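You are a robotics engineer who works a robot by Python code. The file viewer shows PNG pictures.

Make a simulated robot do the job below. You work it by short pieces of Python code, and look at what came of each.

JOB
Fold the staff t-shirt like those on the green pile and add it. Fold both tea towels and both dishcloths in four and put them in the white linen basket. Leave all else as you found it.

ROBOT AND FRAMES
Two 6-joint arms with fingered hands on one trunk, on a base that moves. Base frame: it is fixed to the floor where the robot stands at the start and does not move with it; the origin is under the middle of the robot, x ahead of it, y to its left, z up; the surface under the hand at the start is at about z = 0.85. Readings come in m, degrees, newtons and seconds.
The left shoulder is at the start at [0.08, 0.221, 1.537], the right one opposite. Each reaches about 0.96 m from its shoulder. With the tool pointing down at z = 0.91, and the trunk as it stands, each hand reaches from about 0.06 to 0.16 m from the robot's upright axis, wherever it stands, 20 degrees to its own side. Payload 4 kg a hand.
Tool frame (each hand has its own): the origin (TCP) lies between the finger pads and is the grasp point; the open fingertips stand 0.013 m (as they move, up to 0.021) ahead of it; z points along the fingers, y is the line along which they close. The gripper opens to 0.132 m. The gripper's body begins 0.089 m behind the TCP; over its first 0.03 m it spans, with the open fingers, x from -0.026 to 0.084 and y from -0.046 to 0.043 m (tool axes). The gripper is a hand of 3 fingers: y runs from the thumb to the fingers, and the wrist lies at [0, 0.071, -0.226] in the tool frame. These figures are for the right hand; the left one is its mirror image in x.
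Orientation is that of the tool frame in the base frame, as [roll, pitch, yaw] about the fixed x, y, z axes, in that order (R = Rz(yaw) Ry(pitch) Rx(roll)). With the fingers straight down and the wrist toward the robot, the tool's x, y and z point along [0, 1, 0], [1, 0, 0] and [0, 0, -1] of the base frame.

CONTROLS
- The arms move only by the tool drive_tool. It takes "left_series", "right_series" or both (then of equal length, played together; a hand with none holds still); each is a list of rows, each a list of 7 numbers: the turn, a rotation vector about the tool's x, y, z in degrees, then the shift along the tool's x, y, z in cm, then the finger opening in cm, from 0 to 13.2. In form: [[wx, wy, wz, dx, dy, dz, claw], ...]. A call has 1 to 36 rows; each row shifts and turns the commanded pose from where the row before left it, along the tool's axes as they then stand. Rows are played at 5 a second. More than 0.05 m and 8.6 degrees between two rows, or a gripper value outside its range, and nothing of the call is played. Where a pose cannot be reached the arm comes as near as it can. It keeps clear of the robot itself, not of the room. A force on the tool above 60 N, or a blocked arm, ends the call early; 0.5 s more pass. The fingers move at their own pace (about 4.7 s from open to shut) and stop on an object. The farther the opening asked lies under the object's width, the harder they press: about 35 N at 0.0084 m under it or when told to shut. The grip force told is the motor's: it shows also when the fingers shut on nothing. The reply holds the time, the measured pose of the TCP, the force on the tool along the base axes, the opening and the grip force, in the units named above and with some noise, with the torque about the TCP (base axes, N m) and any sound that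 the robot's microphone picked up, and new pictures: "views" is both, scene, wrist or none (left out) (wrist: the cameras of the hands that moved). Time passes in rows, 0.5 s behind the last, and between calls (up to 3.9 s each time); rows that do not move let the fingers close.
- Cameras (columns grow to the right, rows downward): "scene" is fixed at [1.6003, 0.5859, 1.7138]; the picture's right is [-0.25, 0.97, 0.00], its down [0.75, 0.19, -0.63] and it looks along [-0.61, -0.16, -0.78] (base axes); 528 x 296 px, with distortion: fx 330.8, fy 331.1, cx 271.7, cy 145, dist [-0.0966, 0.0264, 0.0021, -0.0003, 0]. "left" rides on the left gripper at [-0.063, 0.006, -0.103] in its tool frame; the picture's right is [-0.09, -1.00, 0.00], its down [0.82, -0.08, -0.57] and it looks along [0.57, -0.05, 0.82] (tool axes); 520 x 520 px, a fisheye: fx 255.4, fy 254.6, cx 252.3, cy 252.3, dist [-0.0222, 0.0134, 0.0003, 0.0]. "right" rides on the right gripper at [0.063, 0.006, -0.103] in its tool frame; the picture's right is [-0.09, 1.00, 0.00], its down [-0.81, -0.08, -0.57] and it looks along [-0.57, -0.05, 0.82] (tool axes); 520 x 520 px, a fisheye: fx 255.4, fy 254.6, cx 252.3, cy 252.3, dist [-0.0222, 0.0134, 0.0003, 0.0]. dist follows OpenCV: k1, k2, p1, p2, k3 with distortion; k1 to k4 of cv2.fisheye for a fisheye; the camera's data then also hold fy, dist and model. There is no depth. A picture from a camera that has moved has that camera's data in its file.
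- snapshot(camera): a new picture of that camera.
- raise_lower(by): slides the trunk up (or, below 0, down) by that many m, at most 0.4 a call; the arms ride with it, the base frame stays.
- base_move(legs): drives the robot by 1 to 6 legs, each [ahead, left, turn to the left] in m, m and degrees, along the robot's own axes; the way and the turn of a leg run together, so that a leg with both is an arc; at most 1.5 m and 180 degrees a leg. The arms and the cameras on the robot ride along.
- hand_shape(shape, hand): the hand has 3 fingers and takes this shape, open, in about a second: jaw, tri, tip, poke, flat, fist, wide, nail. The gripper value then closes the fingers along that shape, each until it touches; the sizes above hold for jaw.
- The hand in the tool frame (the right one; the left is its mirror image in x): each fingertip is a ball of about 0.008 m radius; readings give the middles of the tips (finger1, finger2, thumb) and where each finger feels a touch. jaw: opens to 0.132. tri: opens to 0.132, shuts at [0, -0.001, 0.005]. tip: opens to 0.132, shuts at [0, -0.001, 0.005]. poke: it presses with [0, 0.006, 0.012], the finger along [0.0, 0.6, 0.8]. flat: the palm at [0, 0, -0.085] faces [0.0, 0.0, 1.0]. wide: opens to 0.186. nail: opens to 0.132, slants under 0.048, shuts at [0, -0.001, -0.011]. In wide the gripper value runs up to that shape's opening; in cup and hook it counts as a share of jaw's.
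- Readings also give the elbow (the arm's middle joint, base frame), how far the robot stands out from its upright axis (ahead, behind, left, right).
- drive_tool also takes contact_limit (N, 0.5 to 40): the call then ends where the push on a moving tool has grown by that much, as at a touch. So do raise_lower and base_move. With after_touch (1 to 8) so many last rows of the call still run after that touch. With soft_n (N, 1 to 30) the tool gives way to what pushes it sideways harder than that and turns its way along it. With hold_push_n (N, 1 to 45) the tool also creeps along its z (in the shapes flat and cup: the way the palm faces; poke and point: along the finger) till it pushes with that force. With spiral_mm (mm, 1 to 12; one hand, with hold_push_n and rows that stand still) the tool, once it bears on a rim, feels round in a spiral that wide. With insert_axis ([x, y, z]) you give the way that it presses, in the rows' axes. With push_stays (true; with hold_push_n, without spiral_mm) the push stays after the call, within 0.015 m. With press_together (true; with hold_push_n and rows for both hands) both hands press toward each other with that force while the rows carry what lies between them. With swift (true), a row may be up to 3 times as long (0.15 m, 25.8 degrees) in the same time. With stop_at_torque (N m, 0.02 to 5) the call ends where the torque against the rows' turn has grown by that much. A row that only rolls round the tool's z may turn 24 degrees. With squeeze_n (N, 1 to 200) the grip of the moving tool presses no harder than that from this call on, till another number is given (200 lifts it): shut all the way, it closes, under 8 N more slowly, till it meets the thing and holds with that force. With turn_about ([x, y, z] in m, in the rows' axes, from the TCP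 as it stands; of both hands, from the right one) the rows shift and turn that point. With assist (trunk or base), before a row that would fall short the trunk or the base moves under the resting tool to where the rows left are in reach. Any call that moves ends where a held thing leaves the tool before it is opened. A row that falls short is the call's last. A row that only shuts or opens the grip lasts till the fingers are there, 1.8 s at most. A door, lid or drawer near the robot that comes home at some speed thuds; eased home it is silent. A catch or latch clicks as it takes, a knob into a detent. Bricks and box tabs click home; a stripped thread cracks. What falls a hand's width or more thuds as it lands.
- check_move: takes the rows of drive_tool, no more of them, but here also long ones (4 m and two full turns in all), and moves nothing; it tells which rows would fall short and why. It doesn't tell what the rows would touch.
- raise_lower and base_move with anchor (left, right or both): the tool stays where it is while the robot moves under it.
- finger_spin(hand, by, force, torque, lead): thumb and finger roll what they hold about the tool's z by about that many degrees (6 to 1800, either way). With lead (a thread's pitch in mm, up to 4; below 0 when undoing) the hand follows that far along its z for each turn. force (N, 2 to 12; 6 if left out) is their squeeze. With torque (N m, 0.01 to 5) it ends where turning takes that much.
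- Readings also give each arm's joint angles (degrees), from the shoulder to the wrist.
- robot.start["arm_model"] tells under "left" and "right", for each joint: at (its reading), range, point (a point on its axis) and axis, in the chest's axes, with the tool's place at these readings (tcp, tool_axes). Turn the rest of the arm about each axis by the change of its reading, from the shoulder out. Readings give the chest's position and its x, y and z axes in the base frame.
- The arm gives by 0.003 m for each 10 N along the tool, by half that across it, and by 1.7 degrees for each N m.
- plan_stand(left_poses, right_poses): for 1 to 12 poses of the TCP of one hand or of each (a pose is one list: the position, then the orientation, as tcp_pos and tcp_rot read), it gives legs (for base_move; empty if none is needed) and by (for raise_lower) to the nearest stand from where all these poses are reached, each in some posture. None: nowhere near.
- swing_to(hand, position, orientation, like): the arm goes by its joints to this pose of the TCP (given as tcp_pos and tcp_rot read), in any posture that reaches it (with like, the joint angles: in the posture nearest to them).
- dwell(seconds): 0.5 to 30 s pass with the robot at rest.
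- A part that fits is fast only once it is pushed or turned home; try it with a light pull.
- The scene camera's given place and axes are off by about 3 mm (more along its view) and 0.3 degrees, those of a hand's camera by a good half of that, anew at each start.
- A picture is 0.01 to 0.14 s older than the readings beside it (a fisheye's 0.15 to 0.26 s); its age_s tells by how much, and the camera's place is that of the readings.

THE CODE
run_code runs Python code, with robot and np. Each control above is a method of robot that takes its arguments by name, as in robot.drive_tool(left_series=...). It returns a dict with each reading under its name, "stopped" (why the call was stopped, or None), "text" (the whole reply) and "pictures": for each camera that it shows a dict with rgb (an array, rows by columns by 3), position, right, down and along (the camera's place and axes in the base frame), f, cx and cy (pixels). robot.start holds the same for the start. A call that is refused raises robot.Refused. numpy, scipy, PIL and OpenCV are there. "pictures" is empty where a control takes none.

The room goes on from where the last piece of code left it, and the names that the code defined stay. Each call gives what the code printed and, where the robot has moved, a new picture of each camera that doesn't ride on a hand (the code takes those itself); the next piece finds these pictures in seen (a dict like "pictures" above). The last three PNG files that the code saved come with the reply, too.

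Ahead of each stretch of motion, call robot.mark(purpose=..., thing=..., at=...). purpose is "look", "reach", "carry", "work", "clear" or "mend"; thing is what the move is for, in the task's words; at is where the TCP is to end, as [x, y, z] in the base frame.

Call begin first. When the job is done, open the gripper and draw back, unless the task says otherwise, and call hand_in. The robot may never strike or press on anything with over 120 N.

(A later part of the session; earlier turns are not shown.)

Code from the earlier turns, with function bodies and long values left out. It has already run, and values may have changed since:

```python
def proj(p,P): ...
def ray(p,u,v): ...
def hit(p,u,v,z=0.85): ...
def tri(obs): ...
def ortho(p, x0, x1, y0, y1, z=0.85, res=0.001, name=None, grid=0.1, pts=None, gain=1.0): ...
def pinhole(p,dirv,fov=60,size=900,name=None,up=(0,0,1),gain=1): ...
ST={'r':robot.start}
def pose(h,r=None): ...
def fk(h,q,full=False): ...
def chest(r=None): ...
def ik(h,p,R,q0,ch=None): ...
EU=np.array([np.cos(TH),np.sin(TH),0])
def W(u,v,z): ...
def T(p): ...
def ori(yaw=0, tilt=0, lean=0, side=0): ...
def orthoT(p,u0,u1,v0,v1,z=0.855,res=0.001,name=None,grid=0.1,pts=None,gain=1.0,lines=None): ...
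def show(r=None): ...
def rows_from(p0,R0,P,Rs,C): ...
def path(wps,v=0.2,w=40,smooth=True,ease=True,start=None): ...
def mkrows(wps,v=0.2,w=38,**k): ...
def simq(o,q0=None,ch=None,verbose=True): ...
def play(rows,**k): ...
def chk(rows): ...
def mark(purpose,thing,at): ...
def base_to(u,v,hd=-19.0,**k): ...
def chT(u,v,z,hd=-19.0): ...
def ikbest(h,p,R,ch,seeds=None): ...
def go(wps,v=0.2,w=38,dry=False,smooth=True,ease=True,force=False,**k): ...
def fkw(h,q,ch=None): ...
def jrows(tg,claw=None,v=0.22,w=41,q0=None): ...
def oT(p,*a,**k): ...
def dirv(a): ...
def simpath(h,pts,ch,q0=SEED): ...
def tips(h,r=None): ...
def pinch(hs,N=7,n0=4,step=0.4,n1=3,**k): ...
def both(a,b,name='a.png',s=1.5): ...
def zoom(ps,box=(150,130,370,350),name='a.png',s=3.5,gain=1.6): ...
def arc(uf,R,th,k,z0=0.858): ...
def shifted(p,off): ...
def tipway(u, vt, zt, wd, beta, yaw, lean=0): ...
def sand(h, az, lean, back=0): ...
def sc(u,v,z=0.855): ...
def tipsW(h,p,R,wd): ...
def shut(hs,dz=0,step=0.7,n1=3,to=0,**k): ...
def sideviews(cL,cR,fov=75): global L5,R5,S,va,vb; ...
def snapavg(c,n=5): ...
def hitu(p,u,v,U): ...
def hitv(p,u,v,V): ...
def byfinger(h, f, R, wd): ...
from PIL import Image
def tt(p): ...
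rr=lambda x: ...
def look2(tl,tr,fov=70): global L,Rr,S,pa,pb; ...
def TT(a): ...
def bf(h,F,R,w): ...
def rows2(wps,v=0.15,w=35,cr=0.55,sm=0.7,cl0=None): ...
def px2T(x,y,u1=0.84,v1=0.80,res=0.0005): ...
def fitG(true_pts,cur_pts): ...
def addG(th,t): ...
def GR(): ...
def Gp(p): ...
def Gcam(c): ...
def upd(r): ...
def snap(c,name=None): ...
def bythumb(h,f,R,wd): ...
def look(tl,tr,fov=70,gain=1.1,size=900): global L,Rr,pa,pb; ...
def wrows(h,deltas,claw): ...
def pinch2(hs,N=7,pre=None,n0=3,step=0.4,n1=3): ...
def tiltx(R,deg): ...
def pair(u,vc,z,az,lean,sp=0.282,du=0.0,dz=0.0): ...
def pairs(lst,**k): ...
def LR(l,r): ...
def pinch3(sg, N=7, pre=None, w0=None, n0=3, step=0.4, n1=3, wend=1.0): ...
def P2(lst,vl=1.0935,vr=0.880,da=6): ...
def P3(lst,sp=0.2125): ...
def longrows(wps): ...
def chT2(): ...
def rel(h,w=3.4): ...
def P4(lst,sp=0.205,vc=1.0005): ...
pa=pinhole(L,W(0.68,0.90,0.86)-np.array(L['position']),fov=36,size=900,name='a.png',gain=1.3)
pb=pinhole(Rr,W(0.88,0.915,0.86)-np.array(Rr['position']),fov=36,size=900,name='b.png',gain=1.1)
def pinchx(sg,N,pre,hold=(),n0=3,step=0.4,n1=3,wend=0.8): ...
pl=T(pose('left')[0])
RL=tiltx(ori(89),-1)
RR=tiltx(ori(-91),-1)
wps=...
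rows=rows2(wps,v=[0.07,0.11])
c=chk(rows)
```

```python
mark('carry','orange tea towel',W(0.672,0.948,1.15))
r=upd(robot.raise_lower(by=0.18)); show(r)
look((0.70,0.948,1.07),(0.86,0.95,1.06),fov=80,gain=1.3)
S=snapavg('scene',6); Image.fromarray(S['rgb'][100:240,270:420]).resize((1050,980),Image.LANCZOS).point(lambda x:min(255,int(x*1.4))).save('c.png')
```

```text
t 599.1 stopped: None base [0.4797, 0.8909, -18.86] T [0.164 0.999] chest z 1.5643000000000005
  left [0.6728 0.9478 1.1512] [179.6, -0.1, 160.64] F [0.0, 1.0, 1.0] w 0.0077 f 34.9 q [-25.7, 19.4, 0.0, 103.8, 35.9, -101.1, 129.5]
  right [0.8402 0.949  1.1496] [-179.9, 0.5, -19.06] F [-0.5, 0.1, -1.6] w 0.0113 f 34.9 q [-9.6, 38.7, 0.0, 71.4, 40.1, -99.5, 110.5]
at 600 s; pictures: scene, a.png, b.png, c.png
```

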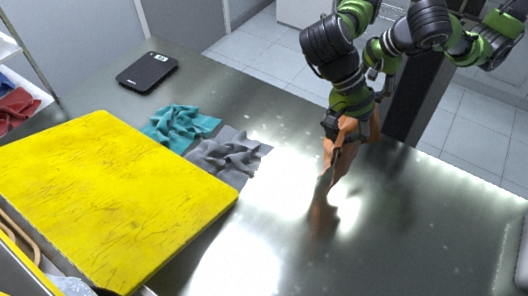

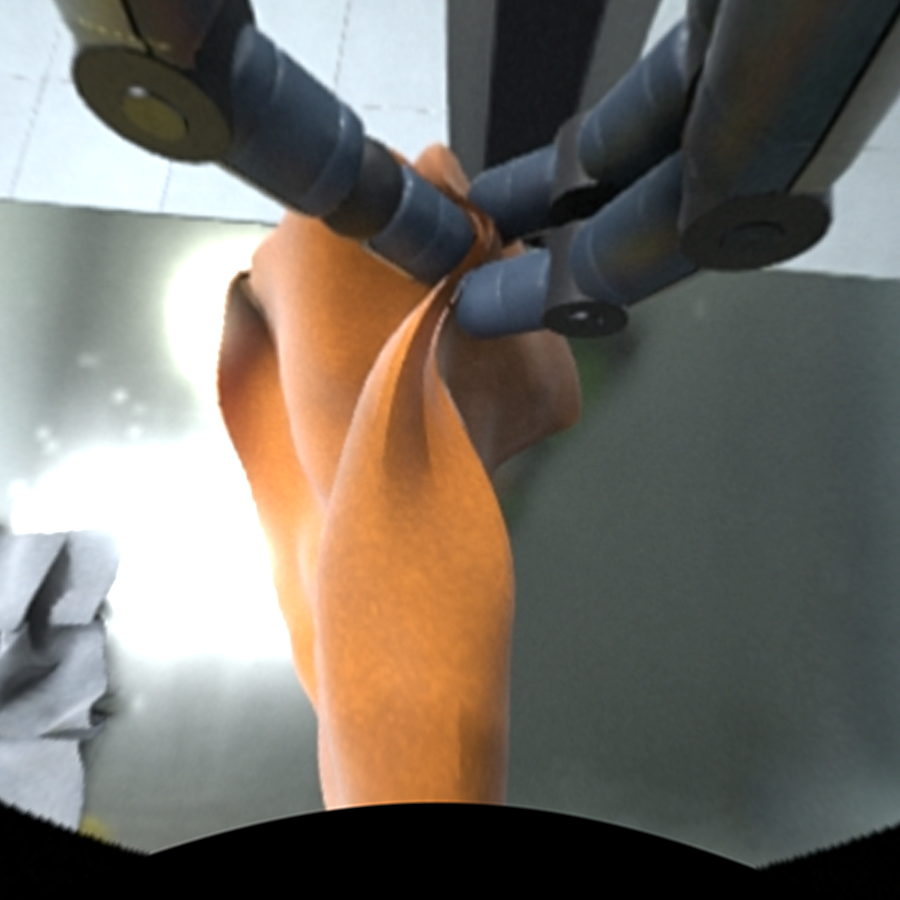

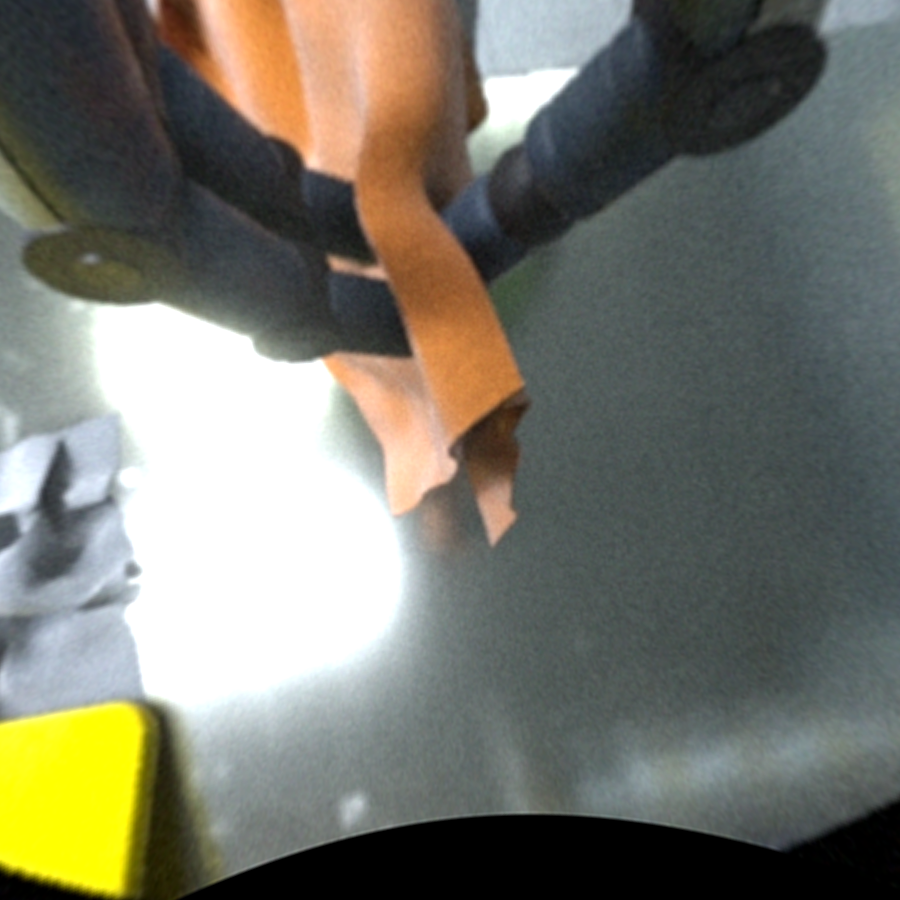

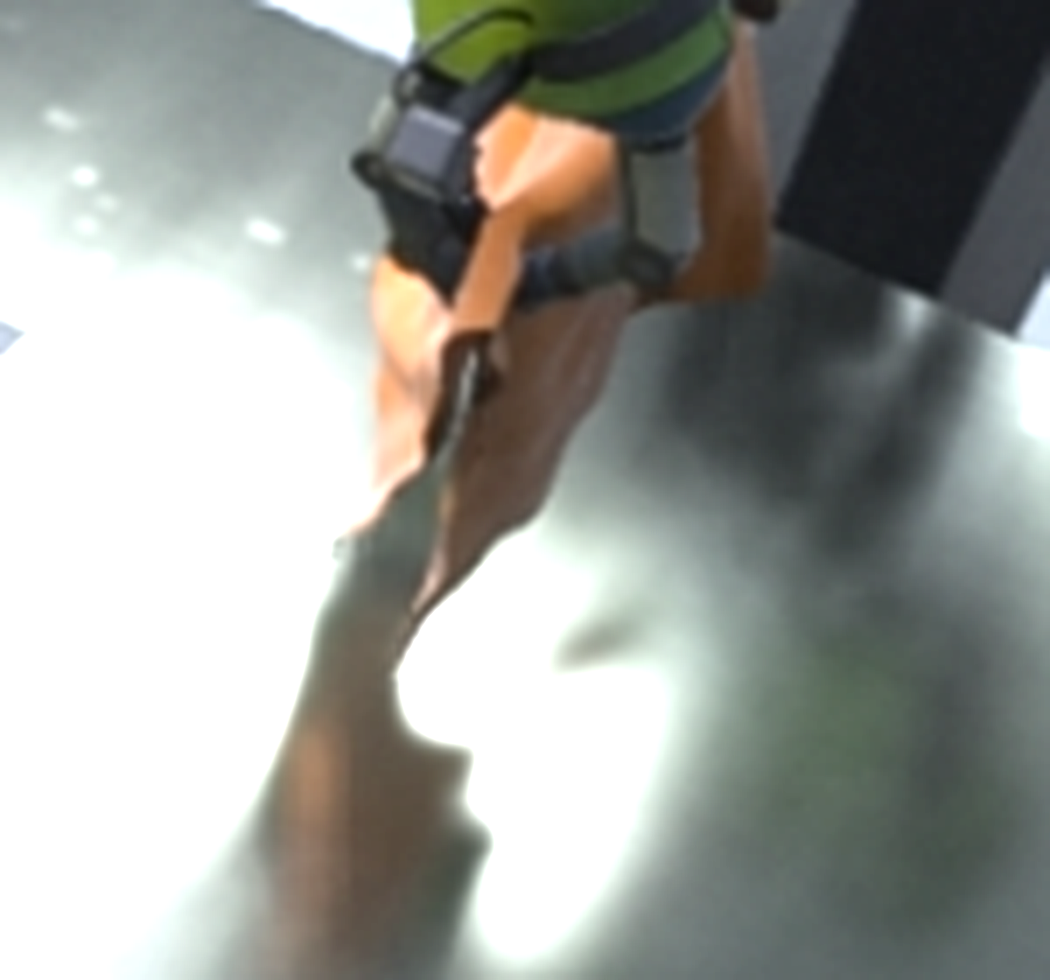

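```python
def sp_(x,y): return (270+x/7,100+y/7)
print(tt(tri([(S,*sp_(398,678)),(pb,493,545)])[0]),tri([(S,*sp_(398,678)),(pb,493,545)])[1])
print(tt(tri([(S,*sp_(336,548)),(pb,393,515)])[0]),tri([(S,*sp_(336,548)),(pb,393,515)])[1])
print(tt(tri([(S,*sp_(768,292)),(pa,580,420)])[0]),tri([(S,*sp_(768,292)),(pa,580,420)])[1])
Rr=snapavg('right',6)
pb=pinhole(Rr,W(0.875,0.95,1.06)-np.array(Rr['position']),fov=36,size=900,name='b.png',gain=1.5)
S=snapavg('scene',14); pc=pinhole(S,W(0.86,0.95,1.03)-np.array(S['position']),fov=17,size=900,name='c.png',gain=1.0)
```

```text
[0.895 0.962 0.99 ] [array([1.2, 0.1]), array([-5. ,  3.4])]
[0.875 0.921 1.014] [array([0.4, 0.1]), array([-2.2,  1. ])]
[0.667 1.006 1.006] [array([ 0.2, -0. ]), array([-1. ,  0.4])]
at 600 s; pictures: b.png, c.png
```

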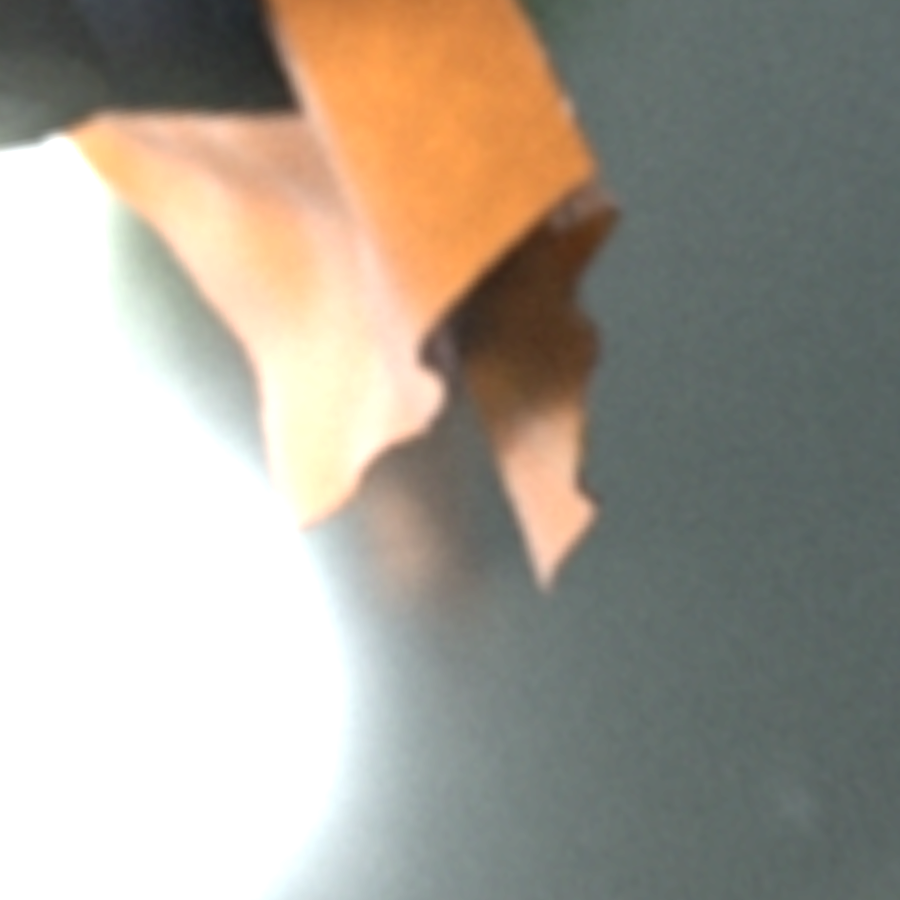

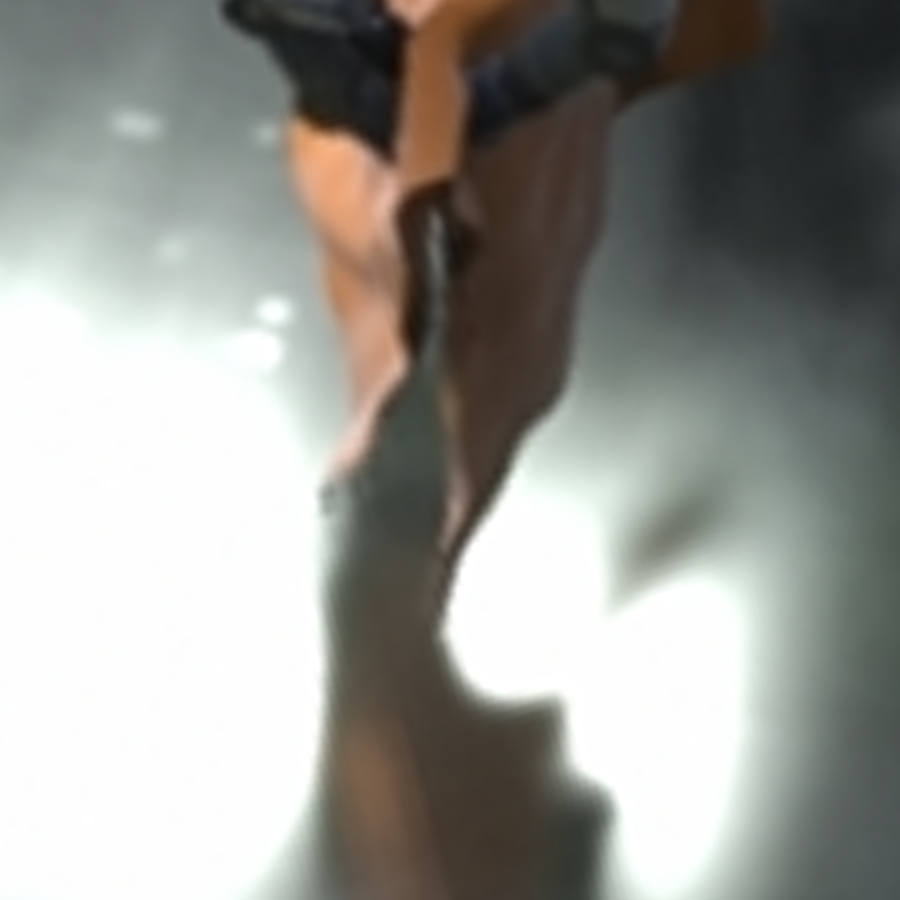

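```python
mark('carry','orange tea towel',W(0.555,1.60,1.15))
r=base_to(0.05,1.64)
L=snapavg('left',2); Rr=snapavg('right',2); both(L,Rr,'a.png')
orthoT(L,0.42,0.86,1.40,1.90,z=0.95,res=0.0006,gain=1.1,grid=0.05,name='b.png')
orthoT(Rr,0.42,0.86,1.40,1.90,z=0.95,res=0.0006,gain=1.0,grid=0.05,name='c.png');
```

```text
t 603.6 stopped: None base [0.5872, 1.5367, -18.76] T [0.055 1.644] chest z 1.5643000000000005
  left [0.5592 1.5921 1.1517] [179.5, -0.1, 160.74] F [0.0, 0.6, 1.1] w 0.0077 f 35.5 q [-25.7, 19.5, 0.0, 103.9, 35.9, -101.2, 129.6]
  right [0.7266 1.5935 1.1505] [-179.8, 0.5, -18.96] F [0.2, 0.4, -0.9] w 0.0113 f 35.2 q [-9.6, 38.7, 0.0, 71.5, 40.1, -99.6, 110.6]
at 604 s; pictures: scene, a.png, b.png, c.png
```

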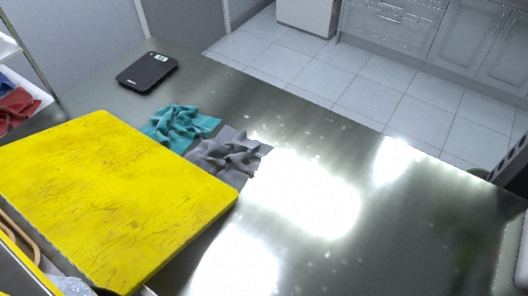

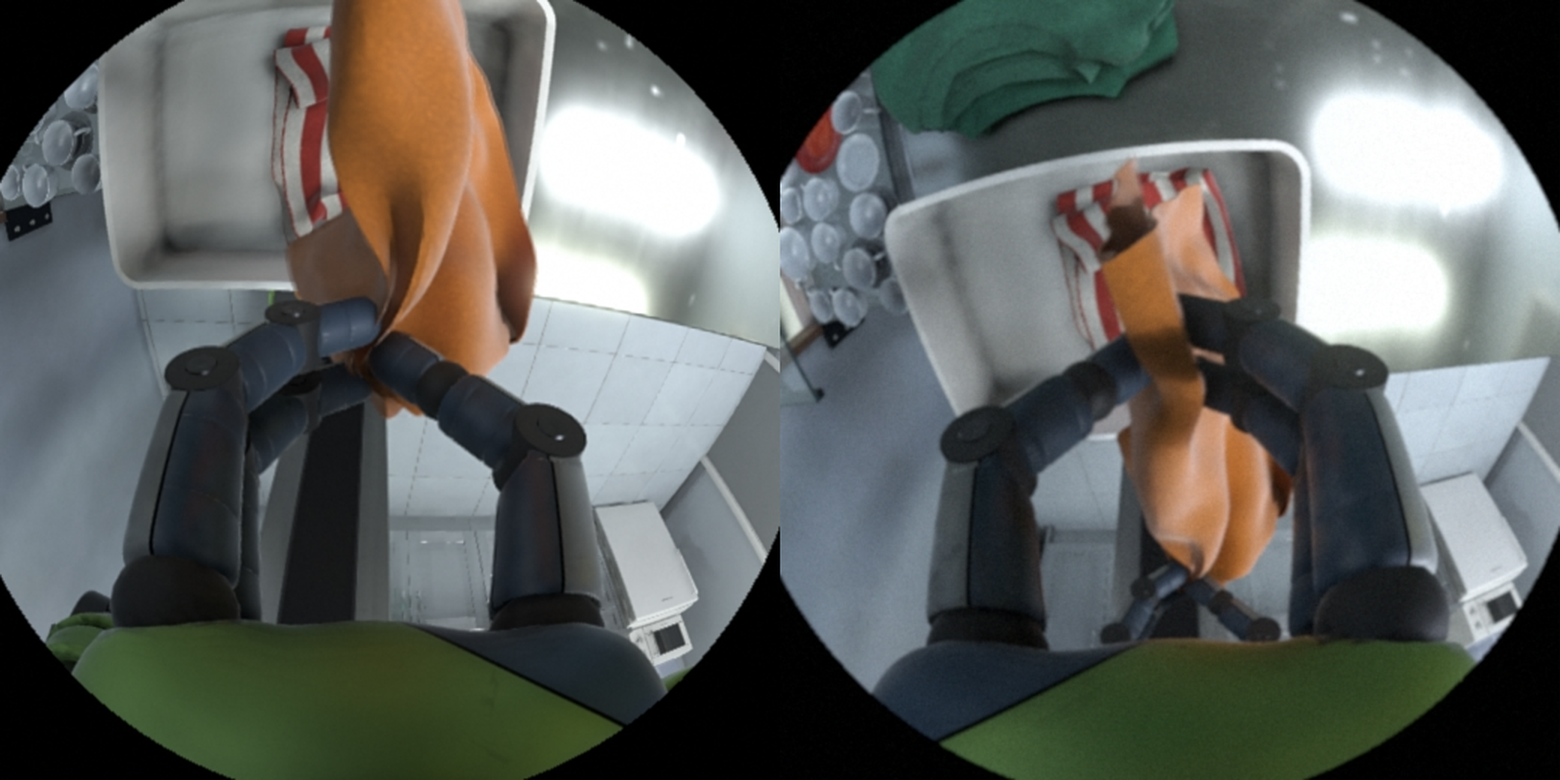

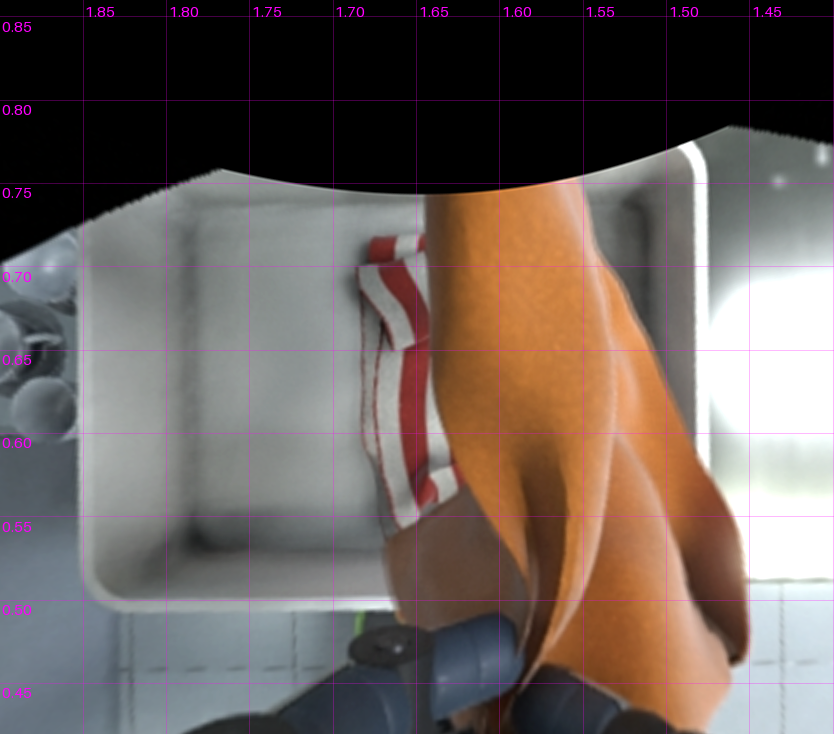

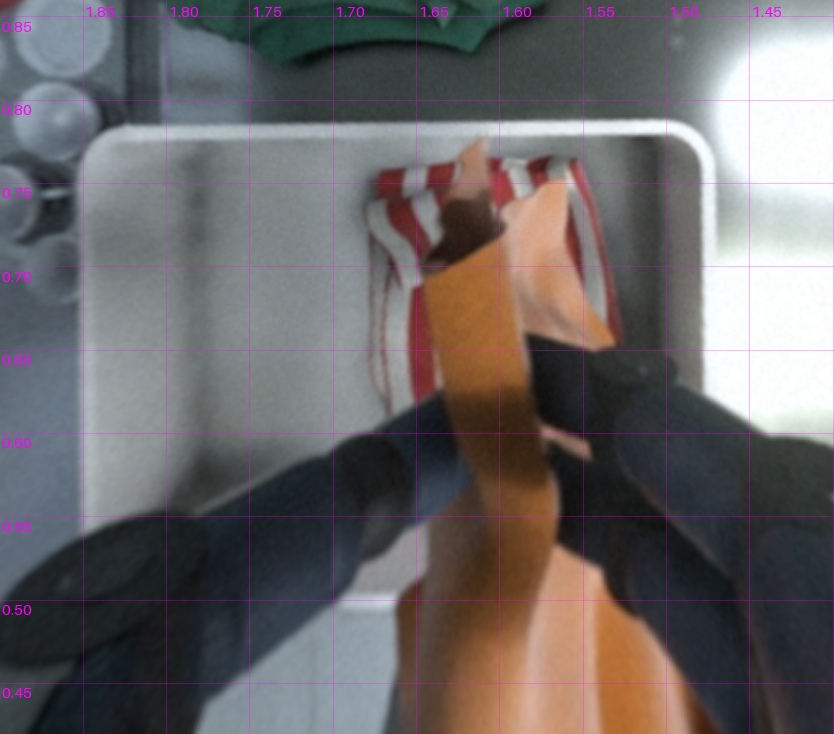

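```python
mark('carry','orange tea towel',W(0.547,1.79,0.882))
def P5(lst,ul=0.546,ur=0.715,Rl=None,Rr_=None):
    return {'left':[(W(ul,v,z),ori(90,0,0,s),0) for v,z,s in lst],'right':[(W(ur,v+0.001,z),ori(-90,0,0,s),0) for v,z,s in lst]}
wps=P5([(1.588,1.135,0)]); rows=rows2(wps,v=0.06); r=play(rows)
r=upd(robot.raise_lower(by=-0.08)); show(r)
wps=P5([(1.598,1.028,0),(1.66,1.0,0),(1.725,0.945,0),(1.772,0.902,0),(1.788,0.884,0)])
rows=rows2(wps,v=[0.07,0.09,0.09,0.08,0.05]); c=chk(rows)
L=snap('left'); Rr=snap('right'); both(L,Rr,'a.png')
```

```text
t 608.2 stopped: None base [0.5871, 1.537, -18.76] T [0.055 1.644] chest z 1.4848000000000001
  left [0.5446 1.5898 1.0559] [179.9, 0.1, 160.74] F [0.1, 1.1, 1.2] w 0.0077 f 35.0 q [-26.8, 16.7, 0.0, 104.8, 35.4, -98.8, 129.2]
  right [0.714  1.5909 1.0567] [180.0, -0.1, -18.96] F [0.0, 0.5, -0.3] w 0.0113 f 34.5 q [-9.5, 35.7, 0.0, 74.5, 39.9, -99.2, 110.0]
right hand would fall short: row 15, 16, 17, 18, 19 (row 15: the arm is stretched; short by 0.004 m and 0.0 degrees; the last pose is in reach with the trunk moved by -0.4 m; with assist the robot looks for a place from which the rows are in reach)
left fingertips at the last pose, as now bent (base frame): [[1.059, 1.58, 0.88], [1.036, 1.586, 0.88], [1.045, 1.57, 0.882]]
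right fingertips at the last pose, as now bent (base frame): [[1.22, 1.524, 0.88], [1.197, 1.528, 0.88], [1.213, 1.542, 0.882]]
at 609 s; pictures: scene, a.png
```

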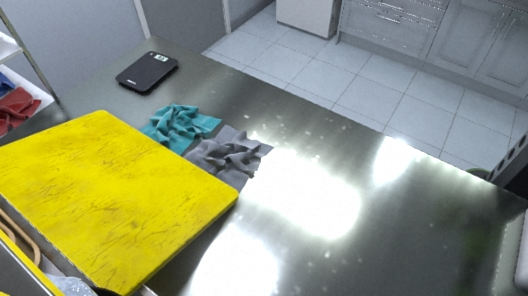

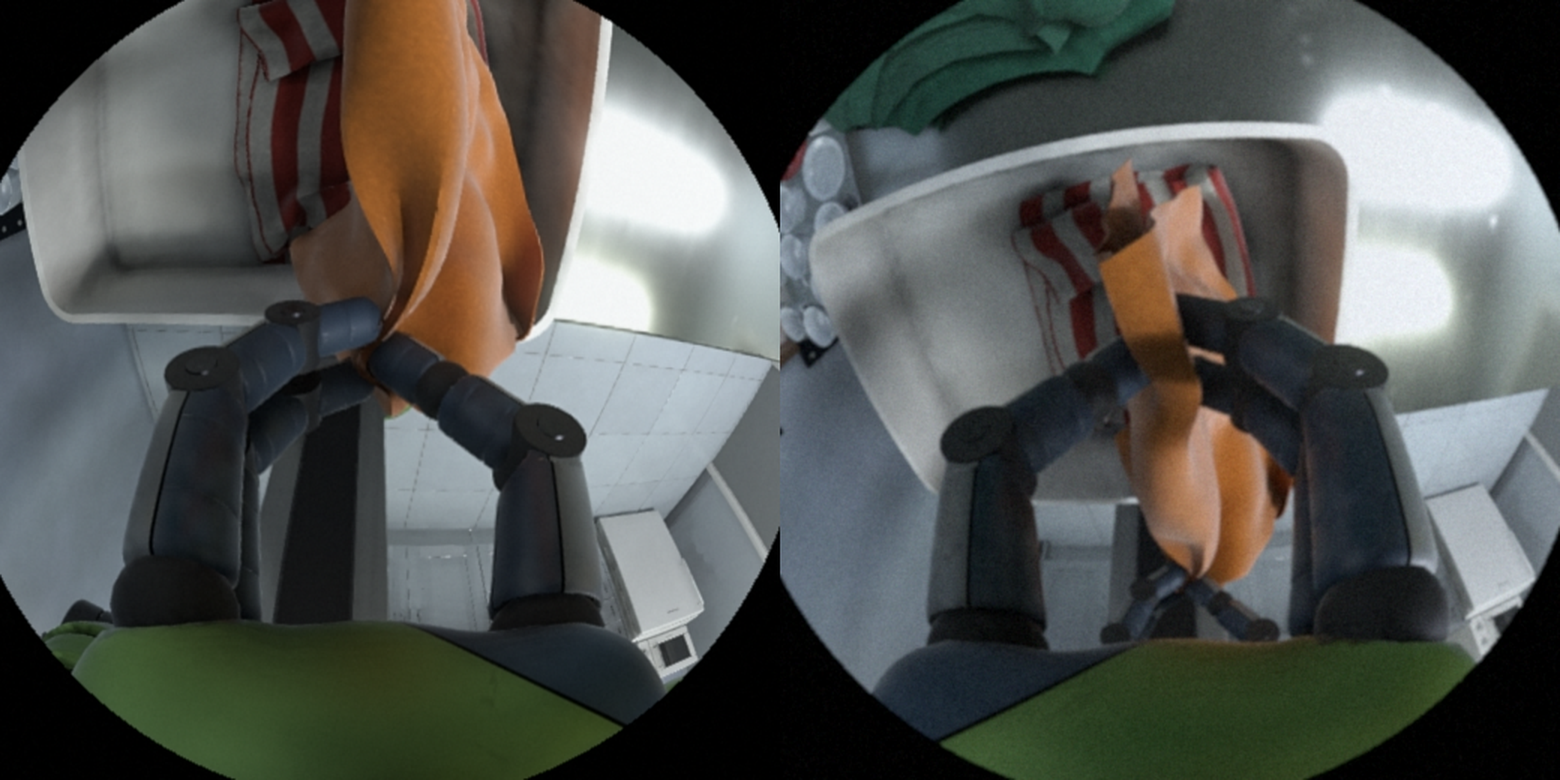

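```python
for cz in (1.458,1.42,1.39):
    print('chest',cz)
    ch=chT(0.055,1.644,cz)
    simpath('right',[(W(0.715,1.59,1.03),ori(-90)),(W(0.715,1.726,0.945),ori(-90)),(W(0.715,1.789,0.882),ori(-90)),(W(0.715,1.789,0.882),ori(-90,0,5))],ch,np.array(ST['r']['right_joint angles'],float))
    simpath('left',[(W(0.546,1.59,1.03),ori(90)),(W(0.546,1.66,1.0),ori(90)),(W(0.546,1.726,0.945),ori(90)),(W(0.546,1.789,0.882),ori(90))],ch,np.array(ST['r']['left_joint angles'],float))
```

```text
chest 1.458
   right [0.715, 1.59, 1.03] [-9, 37, 0, 71, 40, -98, 109] 0.0
   right [0.715, 1.726, 0.945] [-22, 44, 0, 44, 38, -75, 106] 0.0
   right [0.715, 1.789, 0.882] [-27, 55, 0, 12, 45, -53, 94] 0.0165
   right [0.715, 1.789, 0.882] [-28, 55, 0, 12, 44, -50, 92] 0.0058
   left [0.546, 1.59, 1.03] [-26, 18, 0, 103, 36, -99, 129] 0.0
   left [0.546, 1.66, 1.0] [-18, 12, 0, 105, 39, -100, 121] 0.0
   left [0.546, 1.726, 0.945] [-9, 7, 0, 102, 40, -99, 110] 0.0
   left [0.546, 1.789, 0.882] [-1, 5, 0, 94, 40, -97, 97] 0.0
chest 1.42
   right [0.715, 1.59, 1.03] [-9, 39, 0, 75, 41, -102, 112] 0.0
   right [0.715, 1.726, 0.945] [-22, 43, 0, 52, 37, -81, 110] 0.0
   right [0.715, 1.789, 0.882] [-27, 58, 0, 12, 43, -57, 97] 0.004
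   right [0.715, 1.789, 0.882] [-28, 49, 0, 31, 38, -61, 102] 0.0
   left [0.546, 1.59, 1.03] [-26, 20, 0, 106, 36, -103, 132] 0.0
   left [0.546, 1.66, 1.0] [-18, 15, 0, 109, 39, -105, 125] 0.0
   left [0.546, 1.726, 0.945] [-9, 9, 0, 106, 41, -104, 114] 0.0
   left [0.546, 1.789, 0.882] [-1, 6, 0, 100, 41, -102, 101] 0.0
chest 1.39
   right [0.715, 1.59, 1.03] [-9, 40, 0, 77, 41, -105, 115] 0.0
   right [0.715, 1.726, 0.945] [-22, 44, 0, 57, 37, -85, 113] 0.0
   right [0.715, 1.789, 0.882] [-27, 53, 0, 28, 39, -66, 105] 0.0
   right [0.715, 1.789, 0.882] [-28, 46, 0, 41, 36, -67, 107] 0.0
   left [0.546, 1.59, 1.03] [-26, 23, 0, 108, 37, -107, 135] 0.0
   left [0.546, 1.66, 1.0] [-18, 17, 0, 111, 40, -109, 128] 0.0
   left [0.546, 1.726, 0.945] [-9, 11, 0, 110, 42, -107, 117] 0.0
   left [0.546, 1.789, 0.882] [-1, 7, 0, 104, 42, -105, 104] 0.0
at 609 s; pictures: none, as the robot has not moved
```

```python
r=upd(robot.raise_lower(by=-0.085,anchor='both')); show(r)
wps=P5([(1.598,1.028,0),(1.66,1.0,0),(1.725,0.945,0),(1.772,0.902,0),(1.788,0.884,0)])
rows=rows2(wps,v=[0.07,0.09,0.09,0.08,0.05]); c=chk(rows)
if 'fall short' not in c['text']:
    r=play(rows); show(r)
    L=snap('left'); Rr=snap('right'); both(L,Rr,'a.png',s=1.6)
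```

```text
t 610.6 stopped: None base [0.5871, 1.537, -18.76] T [0.055 1.644] chest z 1.4013000000000002
  left [0.5448 1.5906 1.0563] [-180.0, 0.2, 160.74] F [0.1, 0.9, 1.4] w 0.0077 f 34.8 q [-26.7, 23.4, 0.0, 110.9, 37.3, -109.1, 136.9]
  right [0.7137 1.5909 1.0569] [180.0, -0.1, -18.96] F [-0.1, -0.1, -0.5] w 0.0113 f 35.3 q [-9.5, 40.2, 0.0, 81.1, 41.6, -107.7, 117.4]
every row is in reach
left fingertips at the last pose, as now bent (base frame): [[1.059, 1.58, 0.88], [1.035, 1.586, 0.88], [1.044, 1.57, 0.882]]
right fingertips at the last pose, as now bent (base frame): [[1.22, 1.524, 0.88], [1.197, 1.528, 0.88], [1.213, 1.542, 0.882]]
t 615.9 stopped: None base [0.5871, 1.537, -18.76] T [0.055 1.644] chest z 1.4014000000000002
  left [0.545  1.7879 0.8827] [180.0, 0.1, 161.24] F [0.0, 0.9, 1.9] w 0.0077 f 35.0 q [-1.2, 5.3, 0.0, 104.2, 41.4, -103.8, 103.7]
  right [0.7157 1.7886 0.8833] [179.9, -0.1, -18.96] F [-0.8, 0.4, -1.1] w 0.0113 f 35.5 q [-26.8, 50.6, 0.0, 32.0, 38.3, -67.0, 106.3]
   ["left joints allow a turn about the tool's z of: [10.0, -70.0]", "right joints allow a turn about the tool's z of: [50.0, -10.0]"]
at 616 s; pictures: scene, a.png
```

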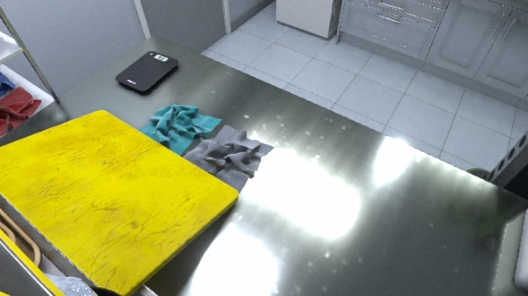

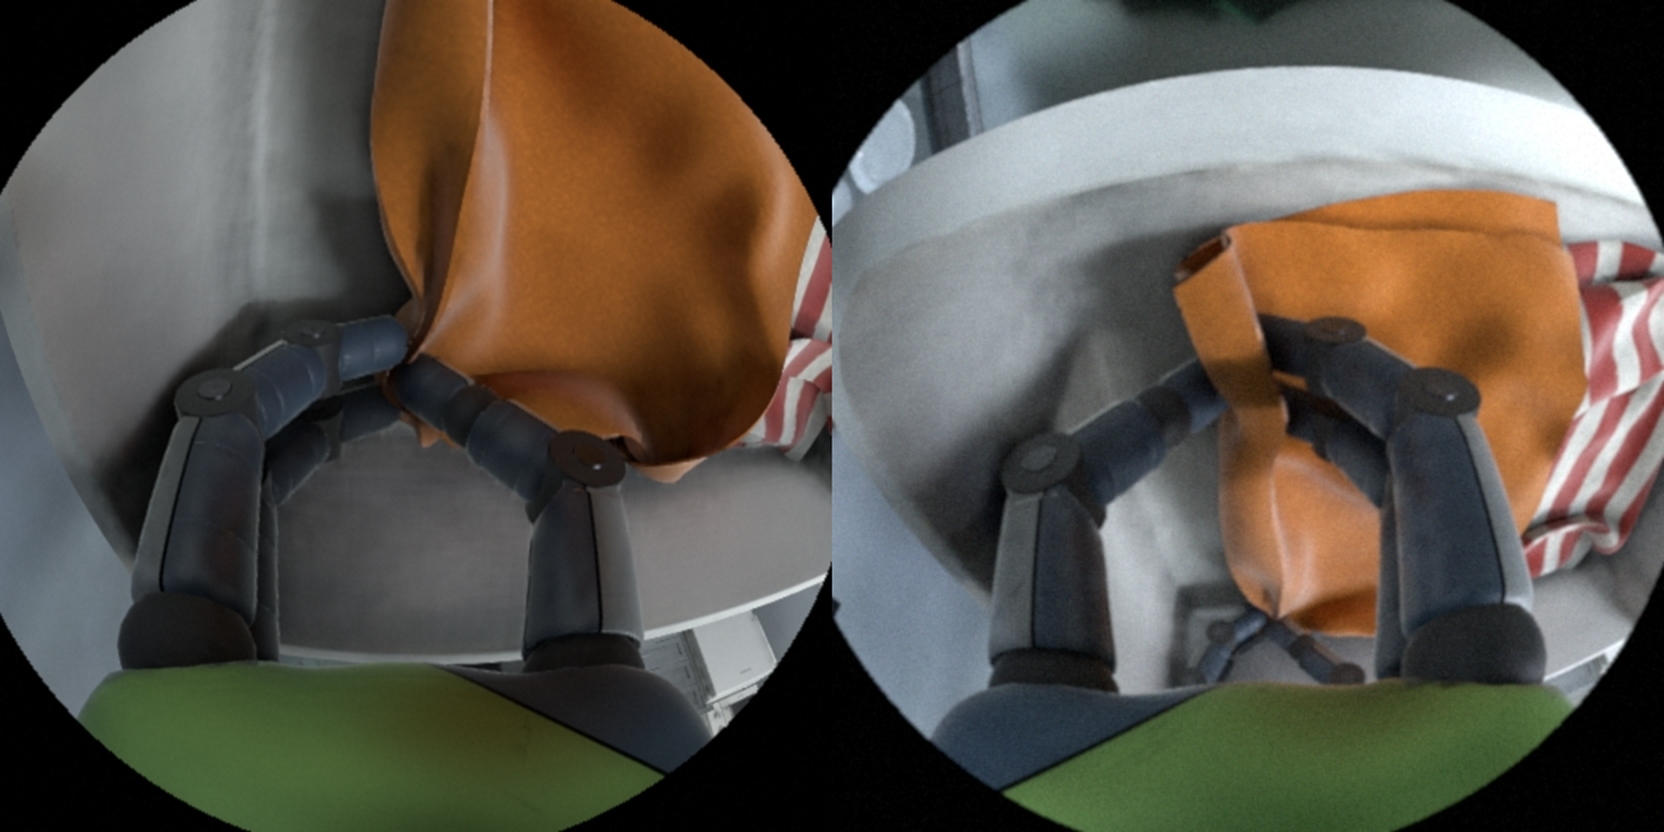

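```python
mark('clear','orange tea towel',W(0.58,1.75,1.08))
Rl=ori(90); Rq=ori(-90)
wps={'left':[(W(0.545,1.788,0.879),Rl,0.6),(W(0.545,1.785,0.879),Rl,3.0),(W(0.545,1.785,0.88),Rl,3.0),(W(0.545,1.785,0.93),Rl,3.0),(W(0.548,1.785,0.985),ori(95),3.4),(W(0.58,1.76,1.08),ori(125),4.0)],
     'right':[(W(0.7155,1.7885,0.88),Rq,0.9),(W(0.7155,1.786,0.88),Rq,3.3),(W(0.7155,1.786,0.881),Rq,3.3),(W(0.7155,1.786,0.93),Rq,3.3),(W(0.712,1.765,0.985),ori(-92),3.4),(W(0.63,1.54,1.08),ori(-125),4.0)]}
rows=rows2(wps,v=[0.03,0.05,0.003,0.08,0.14,0.2]); print(len(rows['left'])); c=chk(rows)
if 'fall short' not in c['text']:
    r=play(rows); show(r)
    L=snapavg('left',2); Rr=snapavg('right',2); both(L,Rr,'a.png')
    orthoT(L,0.45,0.85,1.42,1.90,z=0.868,res=0.0006,name='b.png',gain=1.3,grid=0.05)
    orthoT(Rr,0.45,0.85,1.42,1.90,z=0.868,res=0.0006,name='c.png',gain=1.15,grid=0.05)
```

```text
21
every row is in reach
left fingertips at the last pose, as now bent (base frame): [[1.082, 1.551, 1.077], [1.059, 1.543, 1.077], [1.075, 1.535, 1.079]]
right fingertips at the last pose, as now bent (base frame): [[1.068, 1.301, 1.077], [1.05, 1.318, 1.077], [1.072, 1.32, 1.079]]
t 622.2 stopped: None base [0.5871, 1.537, -18.76] T [0.055 1.644] chest z 1.4014000000000002
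  left [0.5805 1.7591 1.0802] [179.8, -0.4, -164.06] F [0.7, 1.4, 0.0] w 0.0382 f 0.0 q [-6.9, 20.3, 0.0, 121.4, 30.7, -109.8, 150.8]
  right [0.63 1.54 1.08] [179.9, 0.3, -54.06] F [-0.2, 0.3, -1.1] w 0.0391 f 0.0 q [-7.2, 25.9, 0.0, 111.7, 29.8, -105.9, 148.9]
   ["left joints allow a turn about the tool's z of: [10.0, -30.0]", "right joints allow a turn about the tool's z of: [30.0, -20.0]"]
at 622 s; pictures: scene, a.png, b.png, c.png
```

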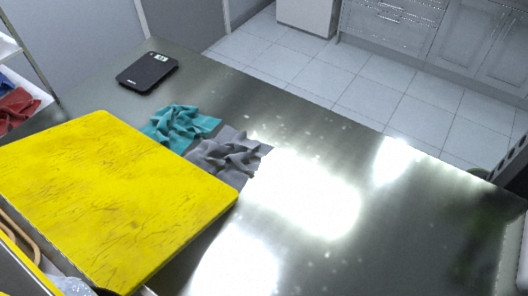

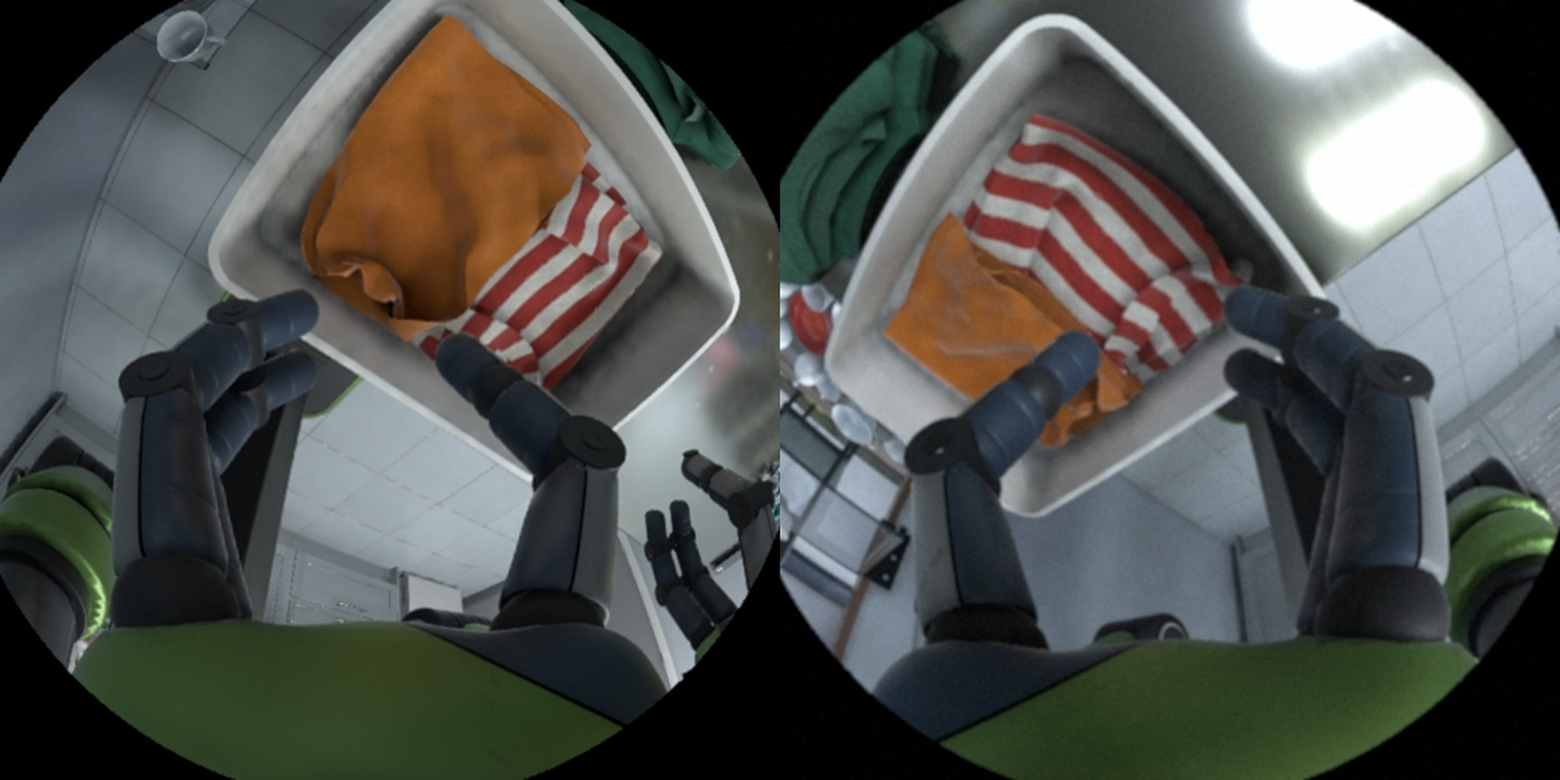

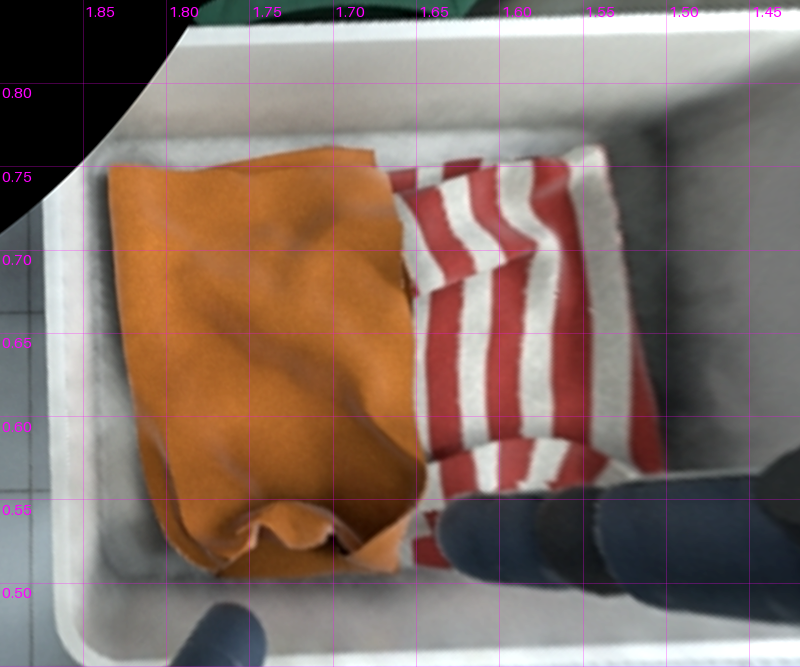

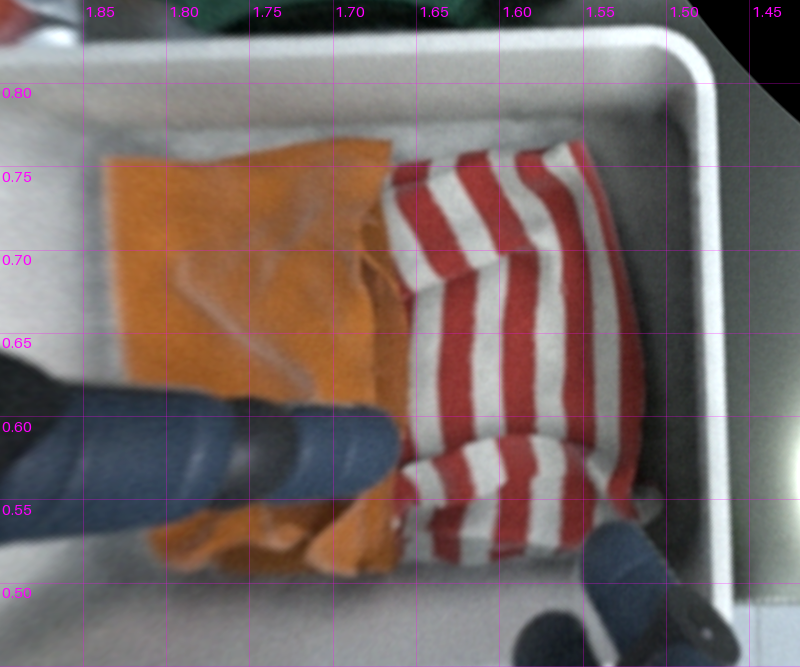

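```python
L=snapavg('left',6); Rr=snapavg('right',6)
pa=pinhole(L,W(0.56,1.735,0.875)-np.array(L['position']),fov=36,size=900,name='a.png',gain=1.6,up=EU)
pb=pinhole(Rr,W(0.62,1.72,0.875)-np.array(Rr['position']),fov=45,size=900,name='b.png',gain=1.4)
print(tt(L['position']),tt(Rr['position']))
```

```text
[0.63  1.799 1.182] [0.677 1.499 1.182]
at 622 s; pictures: a.png, b.png
```

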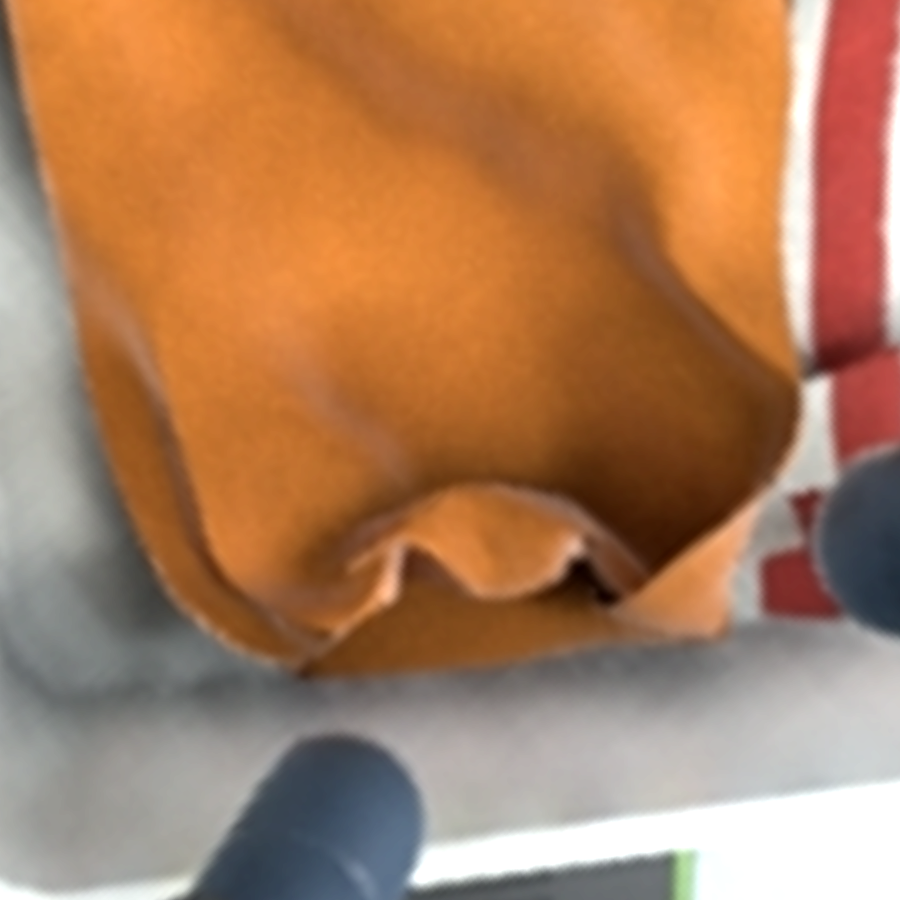

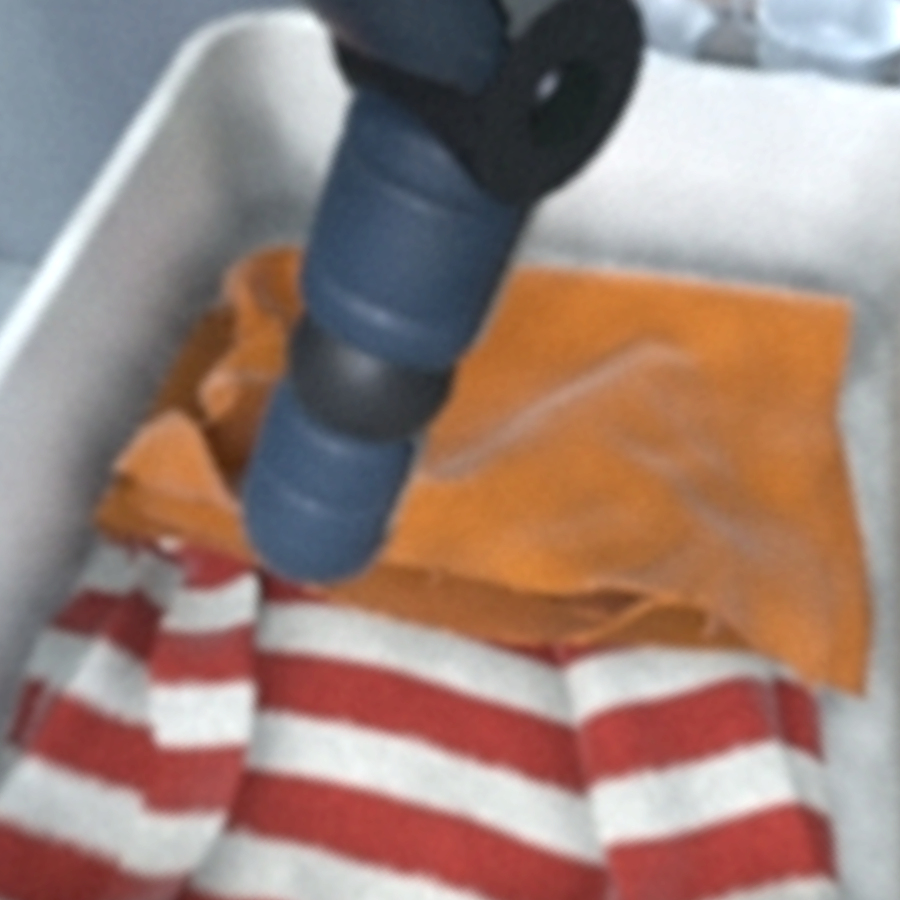

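```python
for a_,b_ in (((650,578),(180,412)),((612,602),(118,470)),((580,540),(215,378)),((725,636),(98,522)),((403,545),(240,300)),((305,675),(222,305))):
    X,e=tri([(pa,*a_),(pb,*b_)]); print(tt(X),e)
```

```text
[0.534 1.694 0.9  ] [array([0. , 0.2]), array([0.1, 0. ])]
[0.511 1.689 0.864] [array([ 5.8, 20.7]), array([15.2,  4. ])]
[0.542 1.711 0.901] [array([2.1, 8.7]), array([5.7, 1.6])]
[0.509 1.663 0.871] [array([-1.6, -6.3]), array([-4.8, -1.5])]
[0.539 1.749 0.899] [array([ 5.8, 23.4]), array([14.3,  3.8])]
[0.51  1.77  0.871] [array([ -2.9, -15.6]), array([-9.1, -3.3])]
at 622 s; pictures: none, as the robot has not moved
```

```python
mark('work','orange tea towel',W(0.534,1.715,0.882))
Rl=ori(92)
wps={'left':[(W(0.595,1.725,0.97),ori(100),4.0),(W(0.59,1.716,0.905),Rl,4.0),(W(0.575,1.715,0.888),Rl,4.0),(W(0.545,1.715,0.885),Rl,4.0),(W(0.534,1.715,0.881),Rl,4.0),(W(0.536,1.715,0.91),Rl,4.0),(W(0.55,1.725,0.985),ori(100),4.0),(W(0.58,1.76,1.08),ori(125),4.0)]}
rows=rows2(wps,v=[0.18,0.14,0.07,0.05,0.03,0.07,0.15,0.18],sm=0.4); print(len(rows['left'])); c=chk(rows)
if 'fall short' not in c['text']:
    r=play(rows); show(r)
    L=snapavg('left',3); Rr=snapavg('right',3)
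    orthoT(L,0.45,0.85,1.42,1.90,z=0.868,res=0.0006,name='a.png',gain=1.4,grid=0.05)
    pb=pinhole(Rr,W(0.62,1.72,0.875)-np.array(Rr['position']),fov=45,size=900,name='b.png',gain=1.4)
```

```text
22
every row is in reach
left fingertips at the last pose, as now bent (base frame): [[1.074, 1.571, 1.074], [1.052, 1.563, 1.074], [1.083, 1.514, 1.076]]
t 627.1 stopped: None base [0.5871, 1.537, -18.76] T [0.055 1.644] chest z 1.4014000000000002
  left [0.5803 1.7606 1.0802] [-179.6, -0.1, -163.66] F [0.3, 1.2, 0.1] w 0.0384 f 0.1 q [-6.6, 19.8, 0.0, 122.0, 30.7, -109.2, 150.8]
  right [0.6302 1.5402 1.08  ] [179.9, 0.3, -54.06] F [0.0, -0.1, -0.7] w 0.0391 f 0.0 q [-7.2, 25.9, 0.0, 111.7, 29.8, -105.9, 148.9]
   ["left joints allow a turn about the tool's z of: [10.0, -30.0]"]
at 627 s; pictures: scene, a.png, b.png
```

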